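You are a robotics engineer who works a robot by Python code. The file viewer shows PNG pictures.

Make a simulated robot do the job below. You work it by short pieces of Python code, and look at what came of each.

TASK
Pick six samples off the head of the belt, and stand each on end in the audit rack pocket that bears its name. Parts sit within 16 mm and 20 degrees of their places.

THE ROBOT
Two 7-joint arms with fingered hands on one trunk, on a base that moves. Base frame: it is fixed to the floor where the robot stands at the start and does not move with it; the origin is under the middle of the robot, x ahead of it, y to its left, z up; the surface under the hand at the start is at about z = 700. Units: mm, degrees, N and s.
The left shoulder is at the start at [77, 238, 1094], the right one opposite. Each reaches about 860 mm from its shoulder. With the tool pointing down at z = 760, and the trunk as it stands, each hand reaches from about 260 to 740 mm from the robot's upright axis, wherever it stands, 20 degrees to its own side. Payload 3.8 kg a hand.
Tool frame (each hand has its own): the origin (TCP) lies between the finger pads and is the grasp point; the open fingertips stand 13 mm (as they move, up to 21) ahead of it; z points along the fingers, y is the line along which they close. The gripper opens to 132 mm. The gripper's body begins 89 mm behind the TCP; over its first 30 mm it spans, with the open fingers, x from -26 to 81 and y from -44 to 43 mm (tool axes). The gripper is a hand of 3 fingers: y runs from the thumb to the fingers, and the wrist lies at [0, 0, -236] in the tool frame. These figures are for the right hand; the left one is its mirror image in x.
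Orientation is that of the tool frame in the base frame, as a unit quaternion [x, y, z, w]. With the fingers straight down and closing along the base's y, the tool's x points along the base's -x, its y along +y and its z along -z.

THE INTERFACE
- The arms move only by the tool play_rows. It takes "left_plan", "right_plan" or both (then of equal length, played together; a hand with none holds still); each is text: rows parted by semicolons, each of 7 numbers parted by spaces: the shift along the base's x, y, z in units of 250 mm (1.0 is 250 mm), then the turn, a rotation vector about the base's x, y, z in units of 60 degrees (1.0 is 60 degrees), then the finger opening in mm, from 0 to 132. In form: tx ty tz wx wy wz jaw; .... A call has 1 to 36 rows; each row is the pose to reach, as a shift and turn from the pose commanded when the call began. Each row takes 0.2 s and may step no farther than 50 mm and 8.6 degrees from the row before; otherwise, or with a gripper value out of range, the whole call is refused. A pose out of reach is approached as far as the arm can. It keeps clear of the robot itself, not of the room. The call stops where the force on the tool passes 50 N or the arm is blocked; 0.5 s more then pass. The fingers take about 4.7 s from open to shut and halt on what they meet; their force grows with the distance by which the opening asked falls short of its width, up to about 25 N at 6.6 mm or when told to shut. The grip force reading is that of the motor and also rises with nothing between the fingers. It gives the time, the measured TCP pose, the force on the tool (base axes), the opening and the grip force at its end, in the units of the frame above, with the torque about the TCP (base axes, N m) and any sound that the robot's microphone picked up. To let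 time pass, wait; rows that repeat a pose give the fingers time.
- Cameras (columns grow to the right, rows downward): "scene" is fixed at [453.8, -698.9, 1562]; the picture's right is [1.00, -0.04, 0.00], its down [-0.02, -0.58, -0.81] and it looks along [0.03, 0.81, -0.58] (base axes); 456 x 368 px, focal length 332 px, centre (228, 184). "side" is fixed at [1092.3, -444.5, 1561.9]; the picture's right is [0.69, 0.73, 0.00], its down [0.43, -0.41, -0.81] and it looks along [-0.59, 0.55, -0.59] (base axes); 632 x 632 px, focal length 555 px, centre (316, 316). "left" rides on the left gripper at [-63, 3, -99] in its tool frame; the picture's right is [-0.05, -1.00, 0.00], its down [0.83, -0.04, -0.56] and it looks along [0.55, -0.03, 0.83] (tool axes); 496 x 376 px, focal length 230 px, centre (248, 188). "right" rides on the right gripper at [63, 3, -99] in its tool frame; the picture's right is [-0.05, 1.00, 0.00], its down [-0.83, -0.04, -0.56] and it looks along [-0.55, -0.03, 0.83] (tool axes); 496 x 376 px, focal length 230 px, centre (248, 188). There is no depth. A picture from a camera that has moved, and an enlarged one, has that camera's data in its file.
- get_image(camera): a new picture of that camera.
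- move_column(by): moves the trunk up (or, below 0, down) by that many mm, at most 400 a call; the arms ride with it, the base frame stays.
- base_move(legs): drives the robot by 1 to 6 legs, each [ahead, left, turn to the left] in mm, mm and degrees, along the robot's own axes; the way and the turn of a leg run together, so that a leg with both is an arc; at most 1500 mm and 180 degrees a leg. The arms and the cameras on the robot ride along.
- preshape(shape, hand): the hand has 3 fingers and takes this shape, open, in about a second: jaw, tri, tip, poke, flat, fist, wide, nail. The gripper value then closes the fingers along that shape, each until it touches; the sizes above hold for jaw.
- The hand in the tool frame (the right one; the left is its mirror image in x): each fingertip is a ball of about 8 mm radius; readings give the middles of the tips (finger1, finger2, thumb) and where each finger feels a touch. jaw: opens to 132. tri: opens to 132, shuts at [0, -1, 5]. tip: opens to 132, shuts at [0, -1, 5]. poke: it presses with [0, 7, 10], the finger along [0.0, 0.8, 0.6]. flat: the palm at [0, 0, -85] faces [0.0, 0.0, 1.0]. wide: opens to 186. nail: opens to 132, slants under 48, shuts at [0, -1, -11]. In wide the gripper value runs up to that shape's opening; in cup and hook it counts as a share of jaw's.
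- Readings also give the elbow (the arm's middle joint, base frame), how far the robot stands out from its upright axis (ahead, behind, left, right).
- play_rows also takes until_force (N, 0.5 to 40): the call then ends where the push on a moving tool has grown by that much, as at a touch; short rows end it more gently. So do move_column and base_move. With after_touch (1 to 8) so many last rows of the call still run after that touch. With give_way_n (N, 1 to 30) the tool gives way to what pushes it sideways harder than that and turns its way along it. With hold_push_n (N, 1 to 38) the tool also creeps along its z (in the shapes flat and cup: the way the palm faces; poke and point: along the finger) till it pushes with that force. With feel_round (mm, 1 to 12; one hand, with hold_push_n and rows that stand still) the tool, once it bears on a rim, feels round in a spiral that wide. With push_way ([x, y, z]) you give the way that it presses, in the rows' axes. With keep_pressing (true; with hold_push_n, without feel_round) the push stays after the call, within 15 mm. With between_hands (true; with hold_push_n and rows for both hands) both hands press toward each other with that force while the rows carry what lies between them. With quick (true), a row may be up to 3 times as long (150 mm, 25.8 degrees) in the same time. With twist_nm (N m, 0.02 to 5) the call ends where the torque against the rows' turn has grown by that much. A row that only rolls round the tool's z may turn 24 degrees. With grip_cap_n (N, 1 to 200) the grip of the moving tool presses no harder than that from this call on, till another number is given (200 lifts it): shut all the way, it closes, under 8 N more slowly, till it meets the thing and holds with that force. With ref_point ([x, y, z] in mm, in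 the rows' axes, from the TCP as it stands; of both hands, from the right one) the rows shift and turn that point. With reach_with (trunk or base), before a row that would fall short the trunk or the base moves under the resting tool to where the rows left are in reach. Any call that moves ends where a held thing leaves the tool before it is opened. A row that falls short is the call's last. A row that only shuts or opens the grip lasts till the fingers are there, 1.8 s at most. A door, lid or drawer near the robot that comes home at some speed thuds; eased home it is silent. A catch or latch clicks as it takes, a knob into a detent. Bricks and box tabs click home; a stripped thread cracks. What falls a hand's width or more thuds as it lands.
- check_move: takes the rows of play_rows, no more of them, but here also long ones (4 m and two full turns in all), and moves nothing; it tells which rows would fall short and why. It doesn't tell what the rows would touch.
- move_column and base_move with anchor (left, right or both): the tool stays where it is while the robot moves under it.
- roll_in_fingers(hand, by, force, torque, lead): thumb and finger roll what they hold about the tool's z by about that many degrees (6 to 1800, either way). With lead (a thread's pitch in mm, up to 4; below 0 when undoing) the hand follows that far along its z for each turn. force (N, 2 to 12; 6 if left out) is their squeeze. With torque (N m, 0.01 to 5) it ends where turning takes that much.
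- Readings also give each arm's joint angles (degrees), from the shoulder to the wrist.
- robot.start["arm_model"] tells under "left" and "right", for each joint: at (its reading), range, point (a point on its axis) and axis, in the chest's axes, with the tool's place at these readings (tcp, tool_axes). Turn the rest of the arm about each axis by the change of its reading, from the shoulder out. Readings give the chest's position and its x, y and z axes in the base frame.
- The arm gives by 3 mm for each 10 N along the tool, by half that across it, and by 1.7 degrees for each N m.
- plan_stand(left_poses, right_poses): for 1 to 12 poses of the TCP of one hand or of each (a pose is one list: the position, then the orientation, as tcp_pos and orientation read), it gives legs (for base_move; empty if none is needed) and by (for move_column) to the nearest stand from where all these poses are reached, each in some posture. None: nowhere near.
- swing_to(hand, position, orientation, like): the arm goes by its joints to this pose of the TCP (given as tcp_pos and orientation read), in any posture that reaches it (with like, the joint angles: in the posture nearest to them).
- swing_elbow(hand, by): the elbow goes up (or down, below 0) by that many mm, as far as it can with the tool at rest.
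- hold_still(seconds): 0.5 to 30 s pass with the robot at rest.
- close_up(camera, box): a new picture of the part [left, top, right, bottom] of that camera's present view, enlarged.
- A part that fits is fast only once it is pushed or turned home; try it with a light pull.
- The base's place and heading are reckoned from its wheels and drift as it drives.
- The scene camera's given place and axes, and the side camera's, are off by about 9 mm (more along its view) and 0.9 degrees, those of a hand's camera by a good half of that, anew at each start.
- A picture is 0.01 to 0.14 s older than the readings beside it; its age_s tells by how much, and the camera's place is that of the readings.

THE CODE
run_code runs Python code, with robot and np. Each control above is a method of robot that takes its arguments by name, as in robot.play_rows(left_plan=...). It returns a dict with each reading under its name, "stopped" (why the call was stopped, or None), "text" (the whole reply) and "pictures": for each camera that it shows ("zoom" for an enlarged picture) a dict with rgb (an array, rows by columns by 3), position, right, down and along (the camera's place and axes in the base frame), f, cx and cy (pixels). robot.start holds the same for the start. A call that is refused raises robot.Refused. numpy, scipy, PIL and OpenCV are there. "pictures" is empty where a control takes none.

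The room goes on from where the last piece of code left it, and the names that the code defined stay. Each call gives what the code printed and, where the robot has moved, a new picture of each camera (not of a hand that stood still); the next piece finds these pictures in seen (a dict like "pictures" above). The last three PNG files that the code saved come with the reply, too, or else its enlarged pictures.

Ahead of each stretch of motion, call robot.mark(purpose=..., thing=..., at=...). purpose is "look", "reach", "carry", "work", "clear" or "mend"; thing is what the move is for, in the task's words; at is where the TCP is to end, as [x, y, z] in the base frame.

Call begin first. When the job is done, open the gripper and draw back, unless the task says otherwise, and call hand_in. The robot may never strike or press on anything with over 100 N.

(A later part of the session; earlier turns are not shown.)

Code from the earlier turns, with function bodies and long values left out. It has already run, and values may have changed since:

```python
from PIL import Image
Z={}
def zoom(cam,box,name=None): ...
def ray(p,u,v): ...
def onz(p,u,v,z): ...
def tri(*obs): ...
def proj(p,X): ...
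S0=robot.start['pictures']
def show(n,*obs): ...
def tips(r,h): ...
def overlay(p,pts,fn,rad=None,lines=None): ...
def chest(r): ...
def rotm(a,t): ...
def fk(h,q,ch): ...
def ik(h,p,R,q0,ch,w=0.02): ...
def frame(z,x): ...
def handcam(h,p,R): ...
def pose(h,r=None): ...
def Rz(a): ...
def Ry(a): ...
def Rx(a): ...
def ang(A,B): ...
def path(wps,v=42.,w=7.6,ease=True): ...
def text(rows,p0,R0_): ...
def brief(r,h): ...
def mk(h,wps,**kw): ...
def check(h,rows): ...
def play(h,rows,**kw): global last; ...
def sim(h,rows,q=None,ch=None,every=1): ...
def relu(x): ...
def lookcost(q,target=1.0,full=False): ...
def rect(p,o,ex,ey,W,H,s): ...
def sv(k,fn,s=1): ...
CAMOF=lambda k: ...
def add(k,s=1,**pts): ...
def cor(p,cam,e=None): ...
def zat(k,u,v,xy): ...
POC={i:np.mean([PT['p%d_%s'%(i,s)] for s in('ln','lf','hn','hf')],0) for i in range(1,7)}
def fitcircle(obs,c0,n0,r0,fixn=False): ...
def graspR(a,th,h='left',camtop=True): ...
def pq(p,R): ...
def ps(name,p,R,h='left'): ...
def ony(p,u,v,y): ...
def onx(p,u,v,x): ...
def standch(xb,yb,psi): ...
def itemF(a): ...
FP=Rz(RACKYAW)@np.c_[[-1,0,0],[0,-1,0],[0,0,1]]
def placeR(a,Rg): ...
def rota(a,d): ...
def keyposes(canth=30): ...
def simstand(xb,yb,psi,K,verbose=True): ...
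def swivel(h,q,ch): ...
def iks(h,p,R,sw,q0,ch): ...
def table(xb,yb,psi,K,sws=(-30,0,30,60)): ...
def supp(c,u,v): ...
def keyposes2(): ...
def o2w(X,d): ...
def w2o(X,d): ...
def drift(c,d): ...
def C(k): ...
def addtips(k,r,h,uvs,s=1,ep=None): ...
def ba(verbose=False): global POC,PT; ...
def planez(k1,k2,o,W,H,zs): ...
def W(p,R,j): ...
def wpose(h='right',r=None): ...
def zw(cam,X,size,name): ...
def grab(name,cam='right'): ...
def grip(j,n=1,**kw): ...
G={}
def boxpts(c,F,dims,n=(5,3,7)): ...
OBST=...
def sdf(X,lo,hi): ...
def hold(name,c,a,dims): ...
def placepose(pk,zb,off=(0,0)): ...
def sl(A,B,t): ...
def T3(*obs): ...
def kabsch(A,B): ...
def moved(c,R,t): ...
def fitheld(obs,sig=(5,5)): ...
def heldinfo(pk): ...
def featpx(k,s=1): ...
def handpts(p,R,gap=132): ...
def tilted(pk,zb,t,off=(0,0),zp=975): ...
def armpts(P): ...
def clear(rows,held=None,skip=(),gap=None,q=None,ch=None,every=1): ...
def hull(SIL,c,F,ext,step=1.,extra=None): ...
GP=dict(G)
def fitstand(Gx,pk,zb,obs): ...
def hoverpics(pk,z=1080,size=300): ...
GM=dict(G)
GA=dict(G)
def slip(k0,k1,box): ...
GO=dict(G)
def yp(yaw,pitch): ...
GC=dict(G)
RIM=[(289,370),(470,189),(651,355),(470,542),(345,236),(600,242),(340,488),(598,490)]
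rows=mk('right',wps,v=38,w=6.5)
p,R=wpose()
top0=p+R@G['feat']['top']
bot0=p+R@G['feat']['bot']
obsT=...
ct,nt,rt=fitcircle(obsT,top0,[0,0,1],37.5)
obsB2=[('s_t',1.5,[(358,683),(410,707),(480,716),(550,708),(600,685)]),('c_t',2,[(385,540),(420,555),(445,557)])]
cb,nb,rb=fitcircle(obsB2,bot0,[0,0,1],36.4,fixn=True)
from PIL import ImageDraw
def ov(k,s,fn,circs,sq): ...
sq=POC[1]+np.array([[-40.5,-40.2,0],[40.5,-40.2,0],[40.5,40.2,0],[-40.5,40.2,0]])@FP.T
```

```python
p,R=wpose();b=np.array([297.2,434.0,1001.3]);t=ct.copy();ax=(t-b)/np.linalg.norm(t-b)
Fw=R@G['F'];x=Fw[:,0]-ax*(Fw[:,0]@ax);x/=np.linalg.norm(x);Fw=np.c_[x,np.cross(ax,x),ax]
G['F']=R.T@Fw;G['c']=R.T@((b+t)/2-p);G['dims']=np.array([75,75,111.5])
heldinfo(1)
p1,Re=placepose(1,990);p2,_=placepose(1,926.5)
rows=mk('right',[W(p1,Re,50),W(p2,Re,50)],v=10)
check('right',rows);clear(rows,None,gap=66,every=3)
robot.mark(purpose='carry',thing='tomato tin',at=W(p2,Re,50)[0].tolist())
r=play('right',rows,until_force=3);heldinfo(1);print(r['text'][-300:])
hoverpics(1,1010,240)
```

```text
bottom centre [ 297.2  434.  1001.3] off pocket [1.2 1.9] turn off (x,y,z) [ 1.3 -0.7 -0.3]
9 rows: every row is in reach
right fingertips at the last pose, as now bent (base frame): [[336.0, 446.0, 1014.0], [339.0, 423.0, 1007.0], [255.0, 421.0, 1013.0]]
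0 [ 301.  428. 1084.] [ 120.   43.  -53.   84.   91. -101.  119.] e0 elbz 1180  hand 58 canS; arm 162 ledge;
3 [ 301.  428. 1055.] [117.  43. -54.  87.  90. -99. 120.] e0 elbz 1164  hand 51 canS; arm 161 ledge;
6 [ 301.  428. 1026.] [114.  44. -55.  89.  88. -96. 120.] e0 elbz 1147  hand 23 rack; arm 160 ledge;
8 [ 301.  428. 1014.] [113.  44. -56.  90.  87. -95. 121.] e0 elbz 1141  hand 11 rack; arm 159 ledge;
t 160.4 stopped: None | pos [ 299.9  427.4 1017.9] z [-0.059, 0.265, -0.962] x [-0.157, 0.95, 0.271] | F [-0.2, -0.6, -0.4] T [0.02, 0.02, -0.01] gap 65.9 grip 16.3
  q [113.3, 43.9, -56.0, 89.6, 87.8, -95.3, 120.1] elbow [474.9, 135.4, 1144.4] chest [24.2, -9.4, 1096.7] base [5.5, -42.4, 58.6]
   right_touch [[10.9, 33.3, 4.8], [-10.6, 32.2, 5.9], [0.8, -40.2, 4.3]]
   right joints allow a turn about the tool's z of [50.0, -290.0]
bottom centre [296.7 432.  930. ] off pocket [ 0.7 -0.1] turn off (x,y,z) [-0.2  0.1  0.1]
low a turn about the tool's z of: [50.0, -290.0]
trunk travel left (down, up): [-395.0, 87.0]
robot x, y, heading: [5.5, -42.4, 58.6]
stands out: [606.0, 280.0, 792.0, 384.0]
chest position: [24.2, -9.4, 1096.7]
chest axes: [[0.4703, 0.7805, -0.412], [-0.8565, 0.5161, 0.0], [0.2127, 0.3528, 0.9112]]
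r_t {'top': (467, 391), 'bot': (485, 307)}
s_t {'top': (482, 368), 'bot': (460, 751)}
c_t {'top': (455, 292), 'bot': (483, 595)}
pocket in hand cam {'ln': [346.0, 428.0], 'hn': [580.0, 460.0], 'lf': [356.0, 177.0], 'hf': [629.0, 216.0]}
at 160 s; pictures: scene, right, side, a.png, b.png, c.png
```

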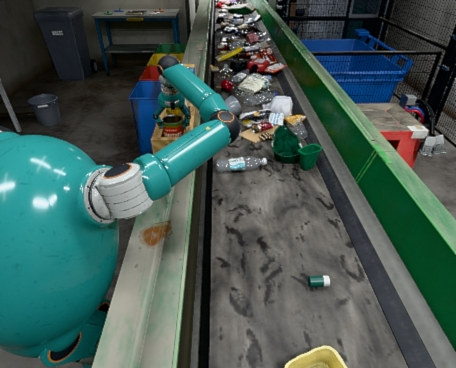

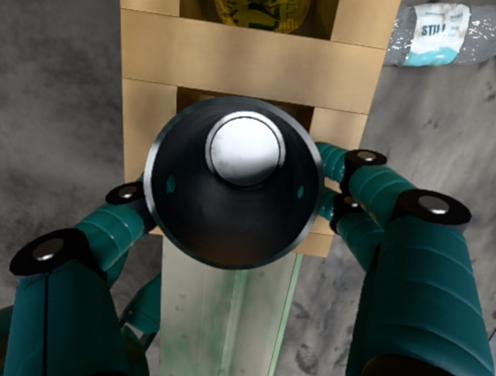

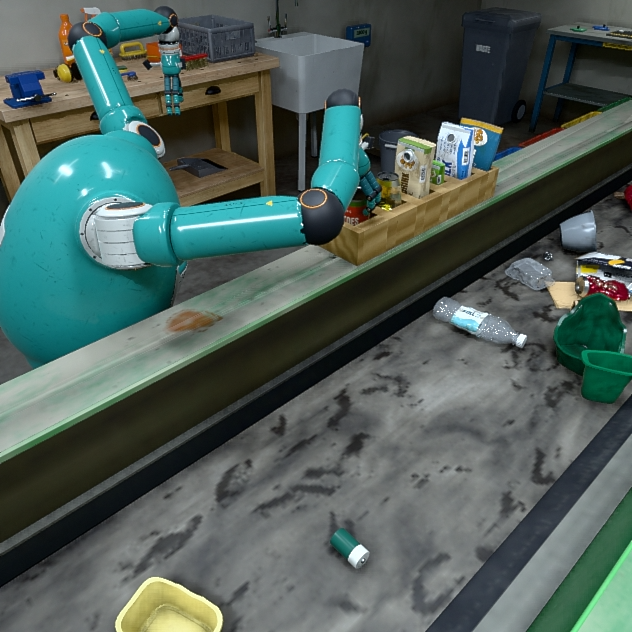

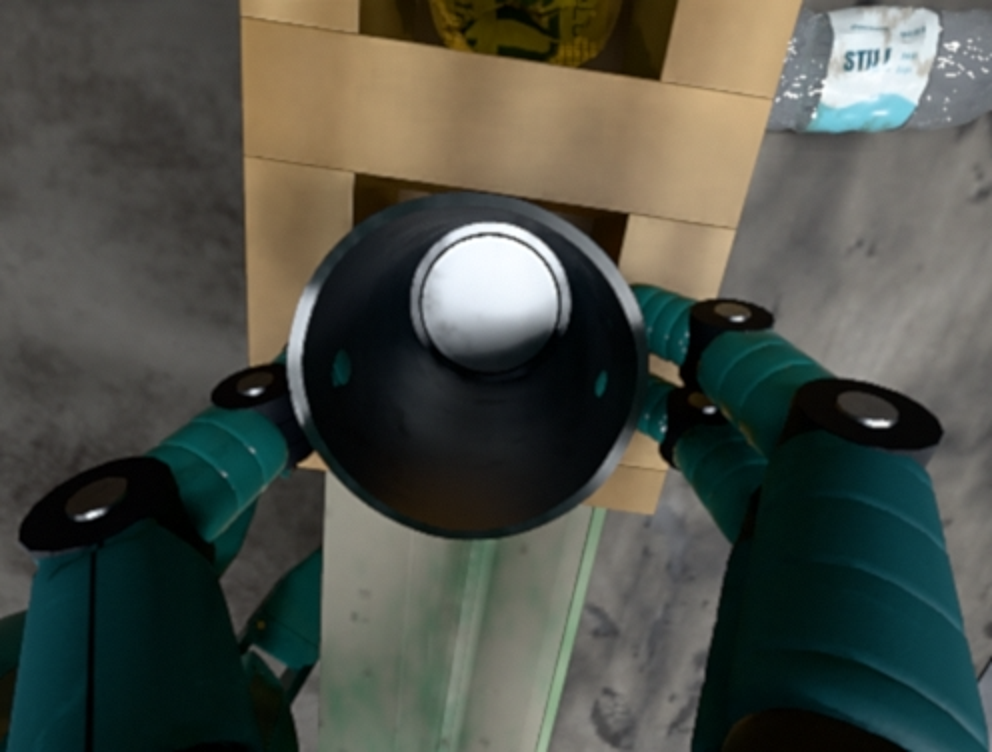

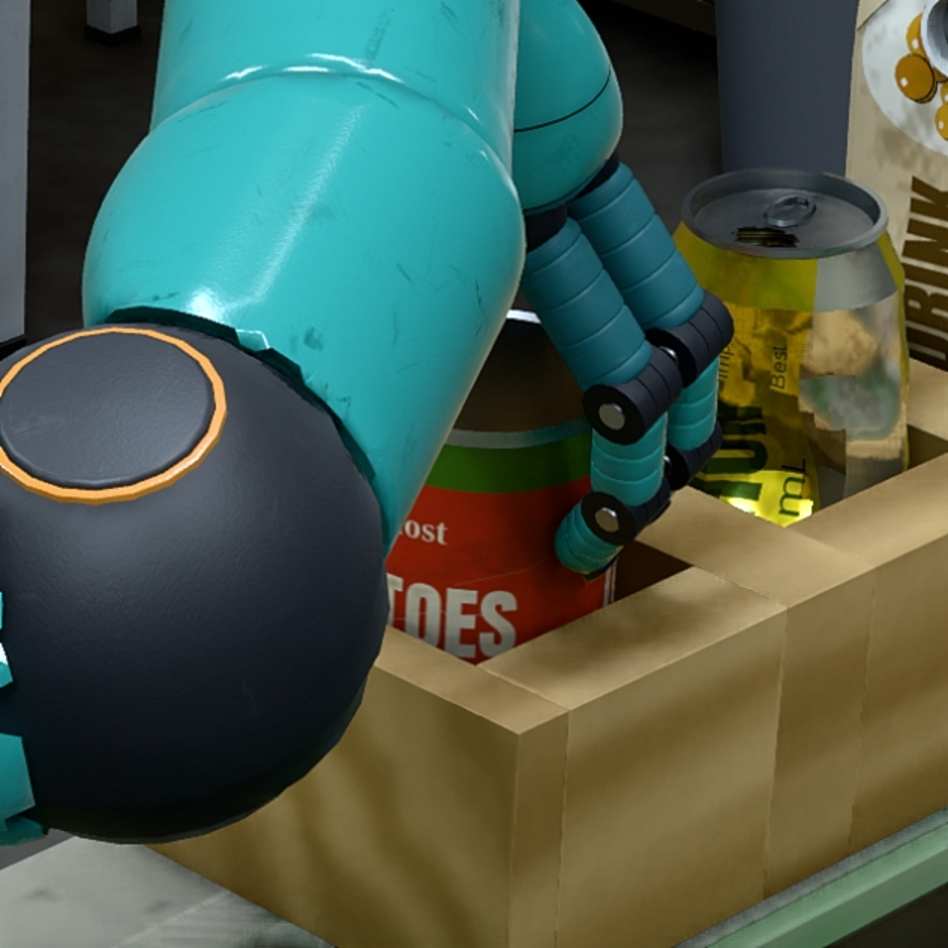

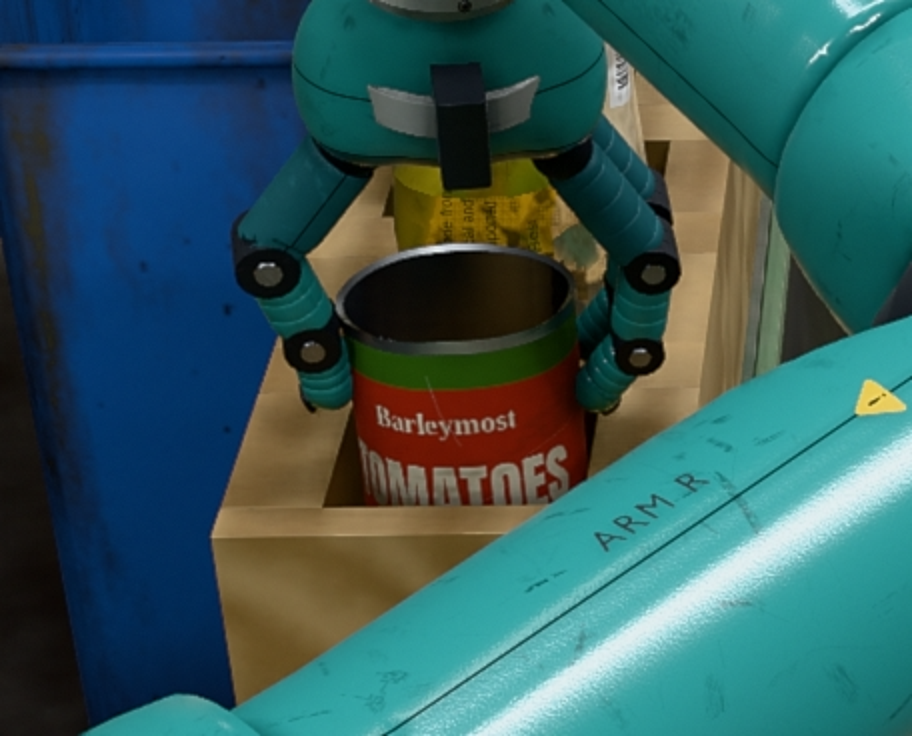

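```python
p,R=pose('right')
robot.mark(purpose='carry',thing='tomato tin',at=(p+[0,0,-3]).tolist())
r=play('right',[(p+[0,0,-d],R,50) for d in (1.5,3,4.5)],until_force=2);heldinfo(1)
# plan the retreat (nothing moves)
p,R=wpose();pa=p-R[:,2]*55;pb=p+np.array([10,-70,135])
OBST['tinS']=None;OBST.pop('tinS')
print({k:v for k,v in OBST.items() if k=='canS'})
rr=mk('right',[W(pa,R,98),W(pb,R,98)],v=25);check('right',rr);clear(rr,None,gap=98,every=2)
```

```text
t 161.3 stopped: stopped in row 2 (right hand): the force on the tool changed by as much as was asked; the commanded pose now lies on the row's line, as far along as the tool got | pos [ 300.   427.  1017.6] z [-0.059, 0.265, -0.962] x [-0.157, 0.95, 0.271] | F [0.3, -1.2, 0.2] T [0.04, 0.03, 0.02] gap 65.8 grip 15.8
  q [113.2, 44.0, -55.9, 89.7, 87.8, -95.3, 120.2] elbow [476.3, 134.1, 1144.8] chest [24.1, -9.4, 1096.7] base [5.5, -42.4, 58.6]
   right_touch [[10.7, 33.1, 4.7], [-10.6, 32.1, 5.5], [1.2, -40.2, 3.9]]
   right joints allow a turn about the tool's z of [50.0, -290.0]
   stopped in row 2 (right hand) the force on the tool changed by as much as was asked; the commanded pose now lies on the row's line, as far along as the tool got
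bottom centre [296.8 431.6 929.7] off pocket [ 0.8 -0.5] turn off (x,y,z) [-0.2  0.1  0.1]
{'canS': ([260, 507, 900], [335, 580, 1052])}
8 rows: every row is in reach
right fingertips at the last pose, as now bent (base frame): [[346.0, 376.0, 1149.0], [349.0, 353.0, 1142.0], [264.0, 351.0, 1148.0]]
0 [ 303.  426. 1029.] [114.  44. -55.  90.  89. -96. 120.] e0 elbz 1151  hand 26 rack; arm 160 ledge;
2 [ 306.  412. 1074.] [ 118.   46.  -53.   89.   92. -100.  120.] e0 elbz 1174  hand 70 rack; arm 162 ledge;
4 [ 309.  390. 1114.] [ 122.   48.  -51.   89.   96. -104.  121.] e0 elbz 1195  hand 107 canS; arm 163 ledge;
6 [ 312.  365. 1146.] [ 124.   50.  -49.   91.  100. -108.  123.] e0 elbz 1211  hand 143 rack; arm 164 ledge;
7 [ 312.  358. 1153.] [ 125.   51.  -48.   91.  101. -108.  123.] e0 elbz 1215  hand 150 rack; arm 164 ledge;
at 161 s; pictures: scene, side
```

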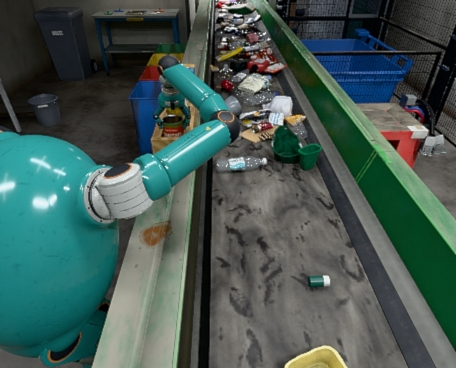

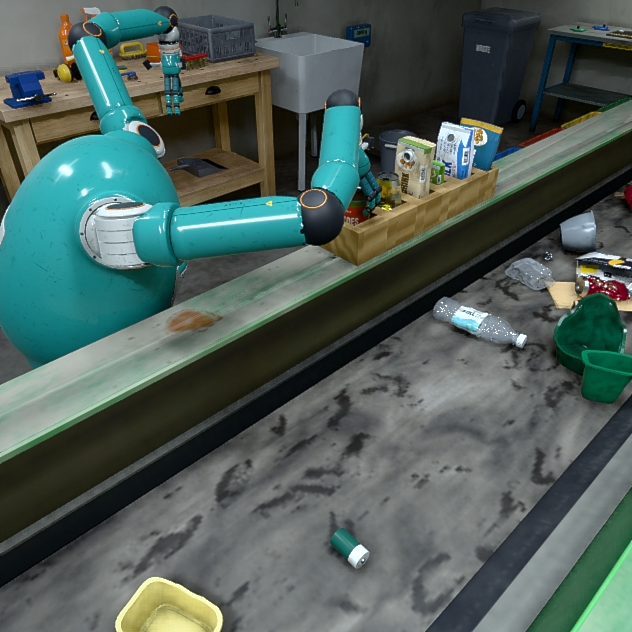

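```python
p,R=wpose();pa=p-R[:,2]*55;pb=p+np.array([10,-110,150])
robot.mark(purpose='clear',thing='tomato tin',at=W(pb,R,100)[0].tolist())
r=grip(100)
print(r.get('right_touch'))
t_=r.get('right_touch')
if not t_ or t_=='none' or all(x is None for x in t_):
    rr=mk('right',[W(pa,R,100),W(pb,R,100)],v=25);check('right',rr)
    r=play('right',rr)
    zw('side',[298,660,1010],700,'s_f');sv('s_f','a.png',1.5)
    zw('scene',[298,560,1030],420,'c_f');sv('c_f','b.png',2)
    grab('r_f');sv('r_f','c.png',2)
```

```text
t 162.9 stopped: None | pos [ 299.9  427.1 1017.4] z [-0.058, 0.262, -0.963] x [-0.157, 0.95, 0.268] | F [-0.2, 0.3, 0.5] T [-0.01, -0.03, -0.02] gap 99.8 grip 0.0
  q [113.2, 43.9, -55.9, 89.7, 87.8, -95.3, 120.2] elbow [476.7, 133.5, 1144.5] chest [24.2, -9.4, 1096.7] base [5.5, -42.4, 58.6]
   left_mean force [0.05, 0.12, 0.34]
   right_mean force [0.2, -0.02, 0.3]
   right joints allow a turn about the tool's z of [50.0, -290.0]
None
10 rows: every row is in reach
right fingertips at the last pose, as now bent (base frame): [[365.0, 340.0, 1164.0], [368.0, 317.0, 1157.0], [251.0, 308.0, 1163.0]]
t 165.3 stopped: None | pos [ 308.8  317.4 1165. ] z [-0.056, 0.265, -0.963] x [-0.157, 0.95, 0.271] | F [-0.5, -0.2, -0.2] T [-0.01, 0.01, 0.02] gap 99.9 grip 0.1
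  q [131.7, 59.8, -57.1, 97.8, 110.6, -102.7, 124.8] elbow [496.3, 60.6, 1251.5] chest [23.6, -10.4, 1097.2] base [5.5, -42.4, 58.6]
   right joints allow a turn about the tool's z of [50.0, -300.0]
at 165 s; pictures: scene, right, side, a.png, b.png, c.png
```

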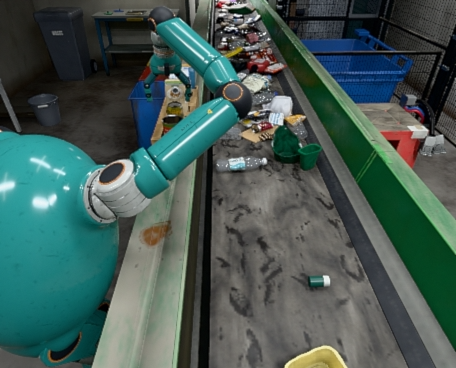

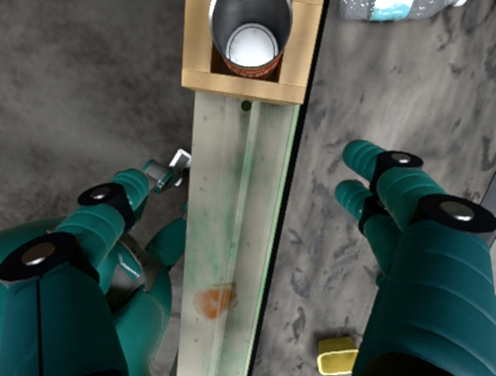

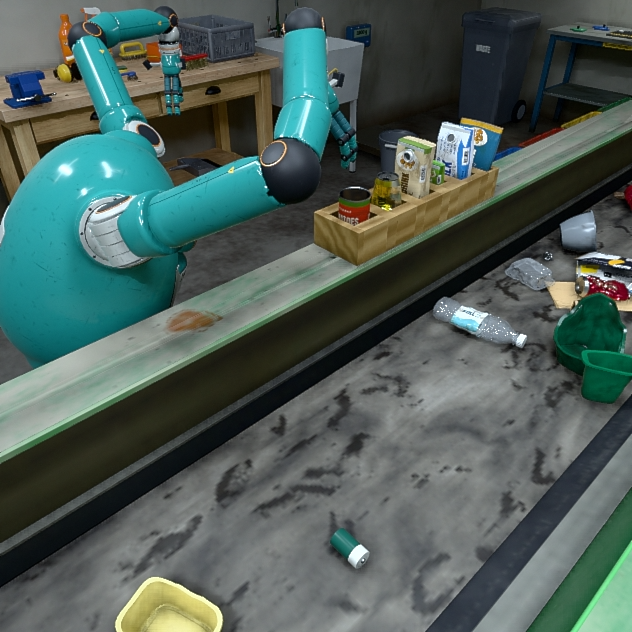

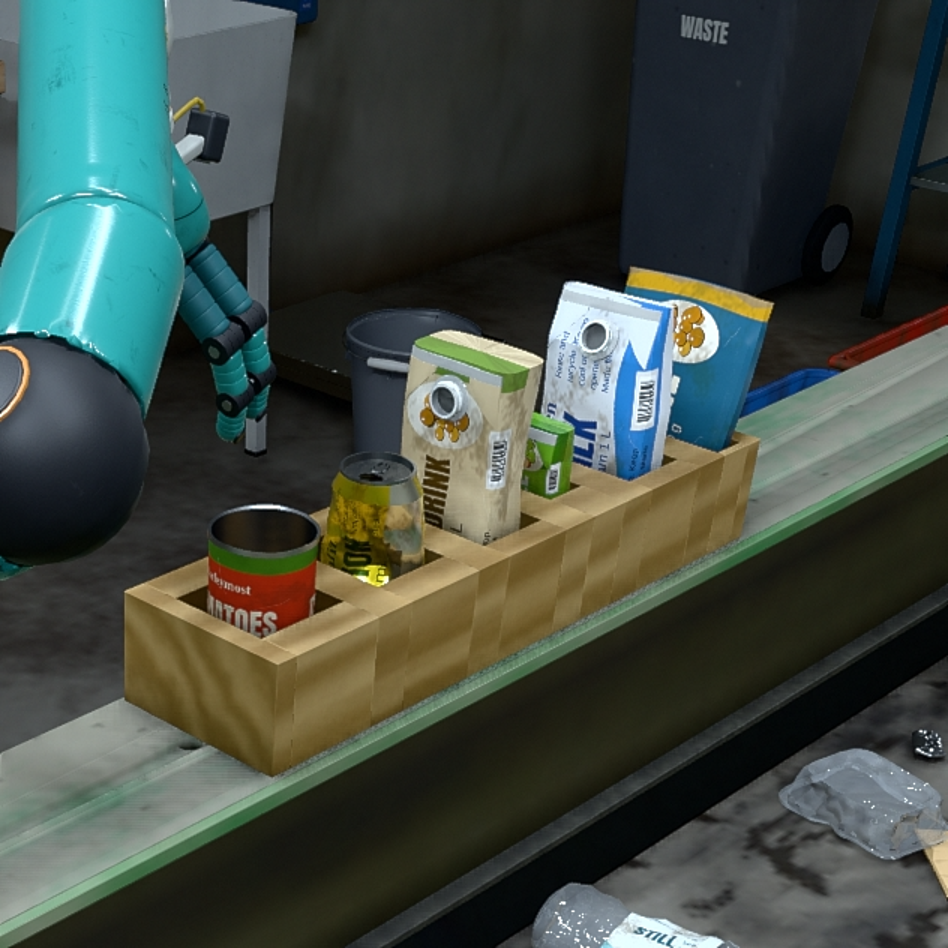

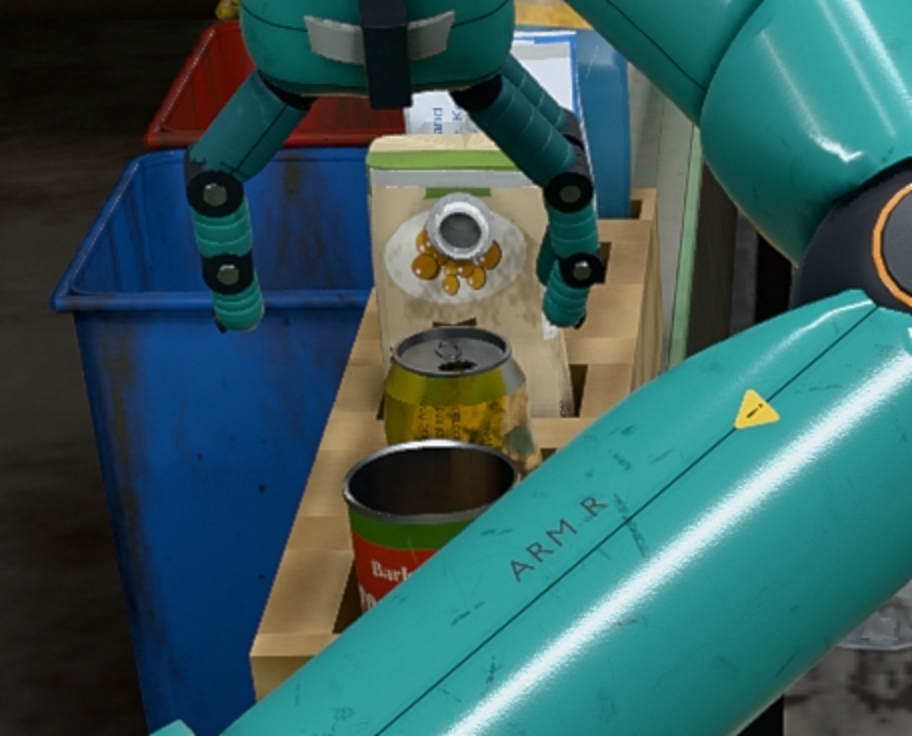

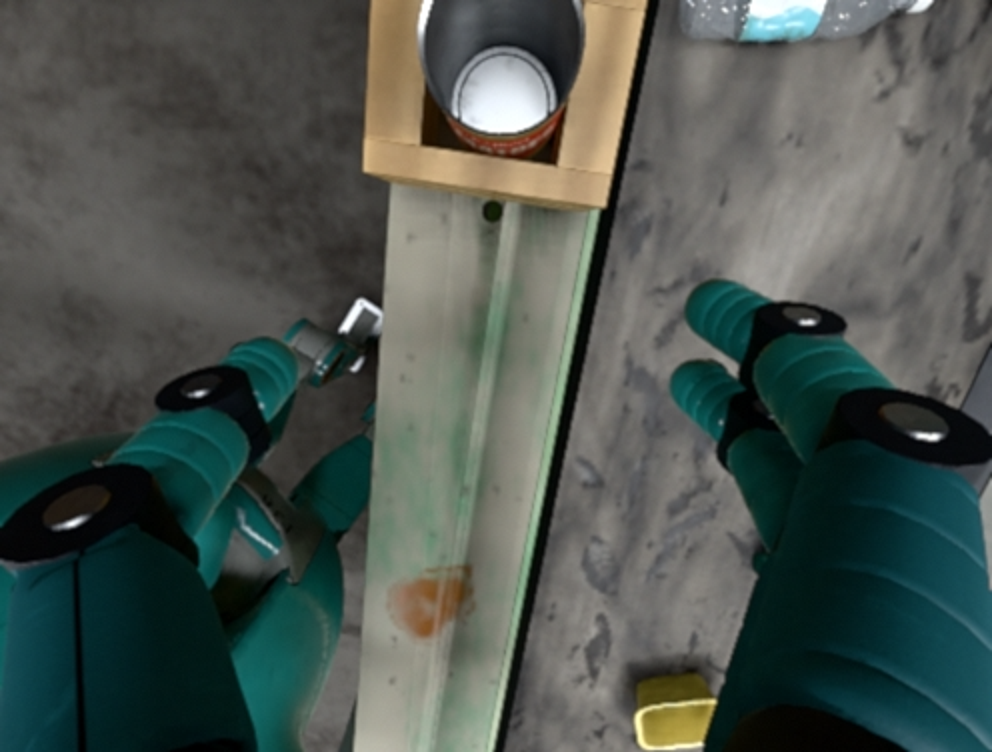

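```python
items={1:G,2:GC,3:GO,4:GA,5:GM,6:GP}
for k,g in items.items(): print(k,g.get('name'),g['dims'],{n:np.round(g['F'].T@(v-g['c'])).tolist() for n,v in g.get('feat',{}).items()})
def ovb(k,s,fn,ids):
    im=Image.fromarray(Z[k]['rgb']);im=im.resize((int(im.width*s),int(im.height*s)),Image.BICUBIC);d=ImageDraw.Draw(im);c=C(k)
    for i in ids:
        a,b,h=items[i]['dims']
        P=np.r_[POC[i][:2],928]+np.array([[-a/2,-b/2,h],[a/2,-b/2,h],[a/2,b/2,h],[-a/2,b/2,h],[-a/2,-b/2,h]])@FP.T
        d.line([tuple(x) for x in proj(c,P)*s-.5],fill=(255,0,255))
        P=np.r_[POC[i][:2],928]+np.array([[0,0,57],[0,0,h]]);d.line([tuple(x) for x in proj(c,P)*s-.5],fill=(255,0,0))
    im.save(fn)
zw('side',[300,820,1050],300,'s_f1');ovb('s_f1',1.5,'a.png',[4,5,6])
zw('side',[298,550,1040],330,'s_f2');ovb('s_f2',1.5,'b.png',[1,2,3])
A=Image.fromarray(S0['side']['rgb']);B=Image.fromarray(robot.get_image(camera='side')['pictures']['side']['rgb'])
im=Image.new('RGB',(1264,632));im.paste(A,(0,0));im.paste(B,(632,0));im.save('c.png')
```

```text
1 tin [ 75.   75.  111.5] {'top': [-1.0, 1.0, 54.0], 'bot': [1.0, 1.0, -54.0]}
2 can [ 72.  66. 128.] {'can_B': [-17.0, 15.0, 23.0], 'can_L': [-15.0, 22.0, -44.0], 'can_z': [19.0, 21.0, 10.0], 'top': [0.0, 2.0, 63.0]}
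3 oat [ 93.  53. 200.] {'oat_a': [41.0, 22.0, -98.0], 'oat_b': [-40.0, 26.0, -98.0], 'oat_c': [41.0, 22.0, 98.0], 'oat_d': [-40.0, 25.0, 98.0], 'oat_e': [-0.0, 1.0, -101.0], 'oats': [0.0, 33.0, 72.0]}
4 apple [ 57.  33. 105.] {'app_a': [24.0, 17.0, -51.0], 'app_b': [-25.0, 15.0, -51.0], 'app_c': [24.0, 9.0, 51.0], 'app_d': [-25.0, 12.0, 50.0], 'app_e': [-1.0, -1.0, -53.0], 'app_s': [-0.0, 14.0, 24.0]}
5 milk [ 98.  52. 202.] {'milkK': [21.0, 23.0, 11.0], 'milkM': [-10.0, 25.0, -55.0], 'milk_a': [43.0, 20.0, -98.0], 'milk_b': [-43.0, 22.0, -98.0], 'milk_c': [43.0, 10.0, 98.0], 'milk_d': [-42.0, 8.0, 99.0], 'milks': [-1.0, 28.0, 77.0]}
6 penne [125.  25. 193.] {'pen1': [-53.0, 4.0, -96.0], 'pen2': [55.0, -5.0, -94.0], 'pen3': [59.0, 7.0, 96.0], 'pen4': [-62.0, -3.0, 94.0], 'penP': [-6.0, 11.0, -58.0], 'penE': [-9.0, 10.0, 26.0], 'pen_o': [19.0, 12.0, 54.0], 'pen_y1': [57.0, 2.0, -70.0], 'pen_y2': [58.0, 9.0, 81.0], 'seam1': [-55.0, 5.0, -73.0], 'seam2': [-62.0, -3.0, 80.0]}
at 165 s; pictures: a.png, b.png, c.png
```

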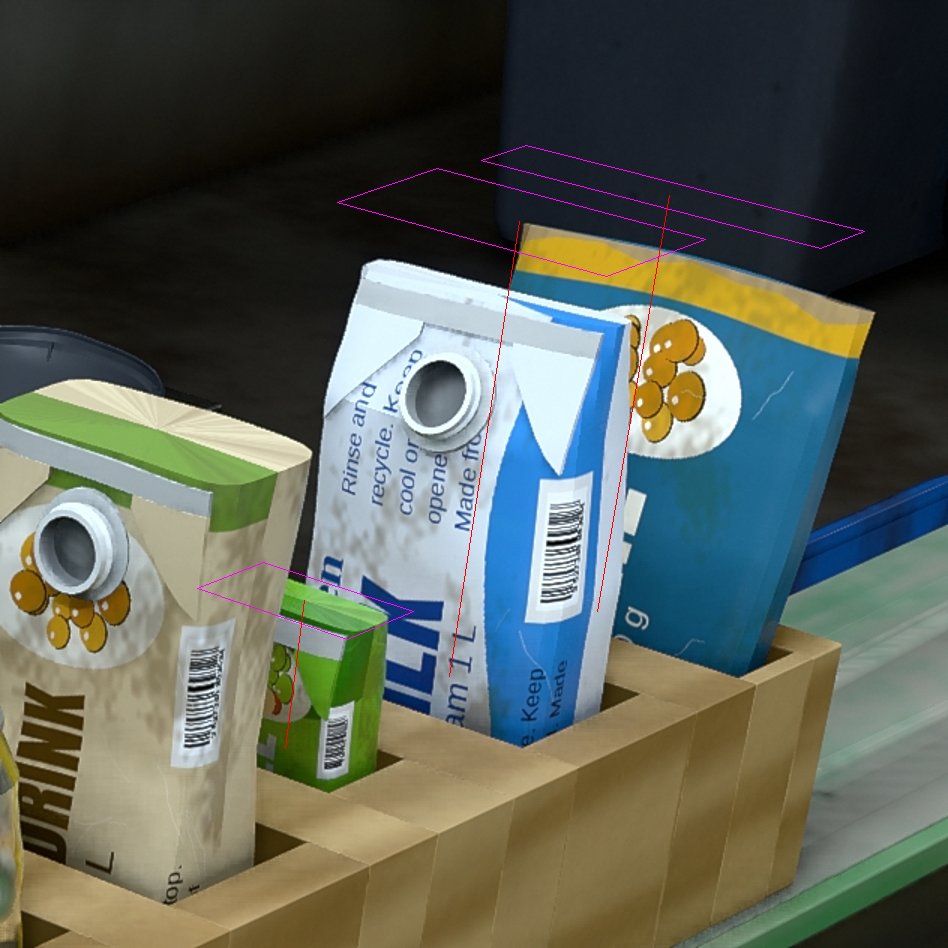

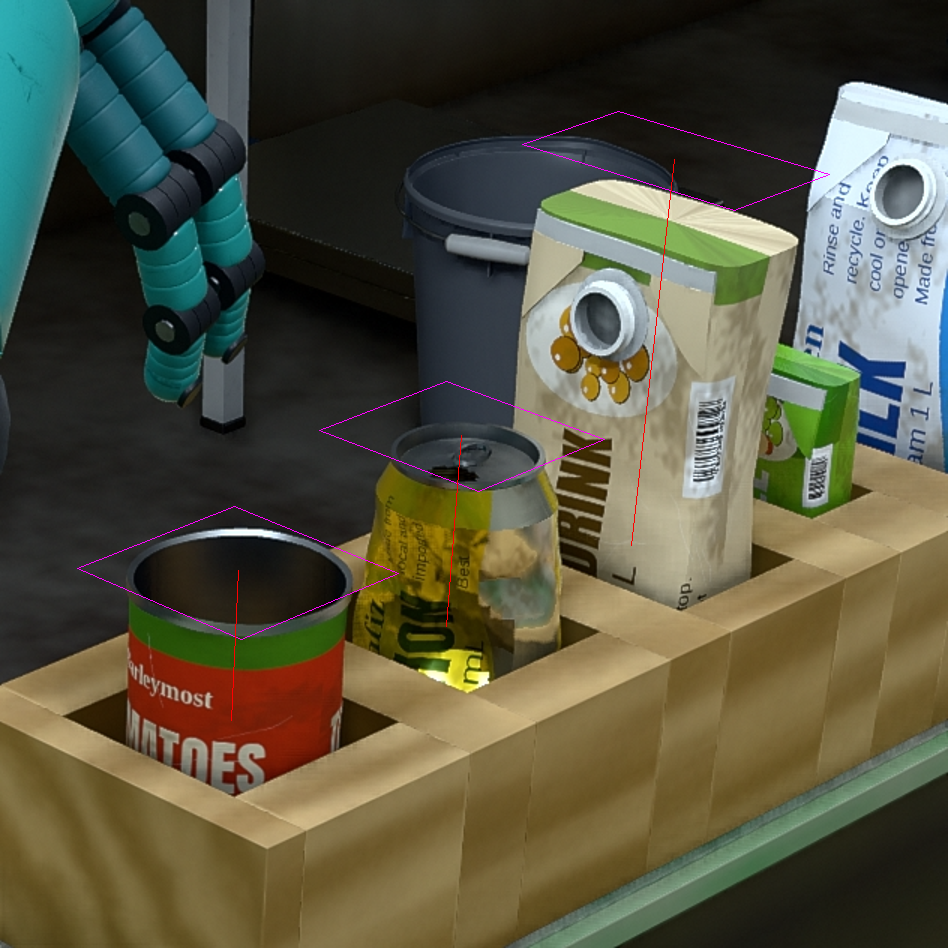

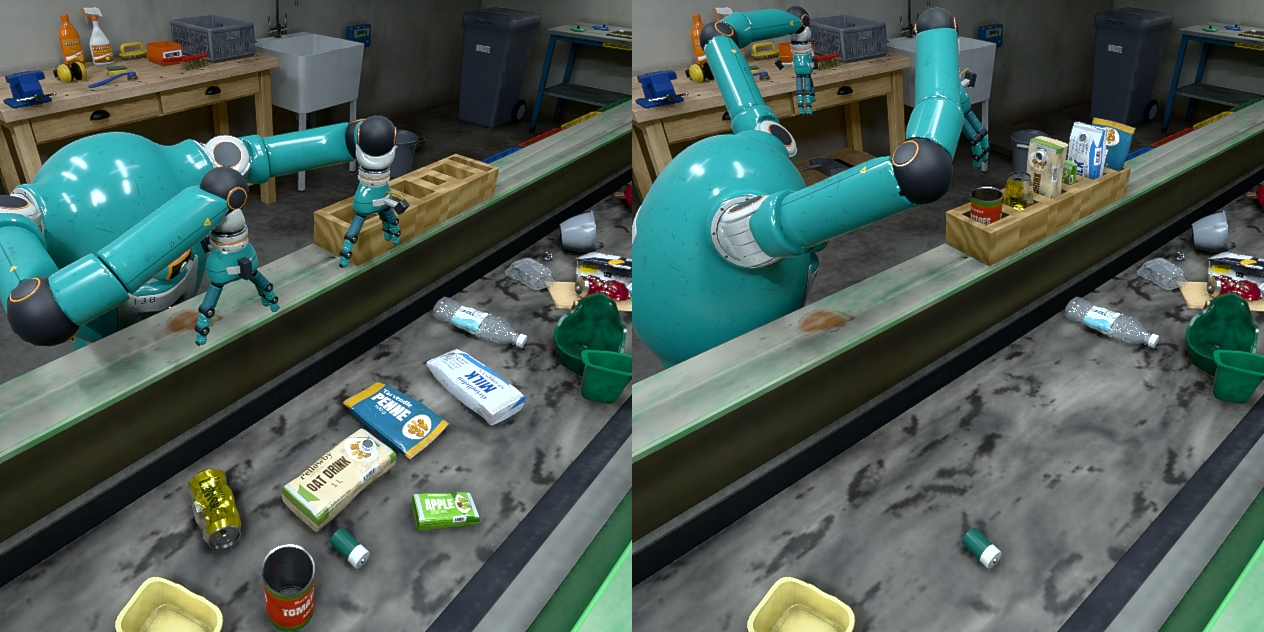

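Request:
hand_in()

```text
Handed in.
```

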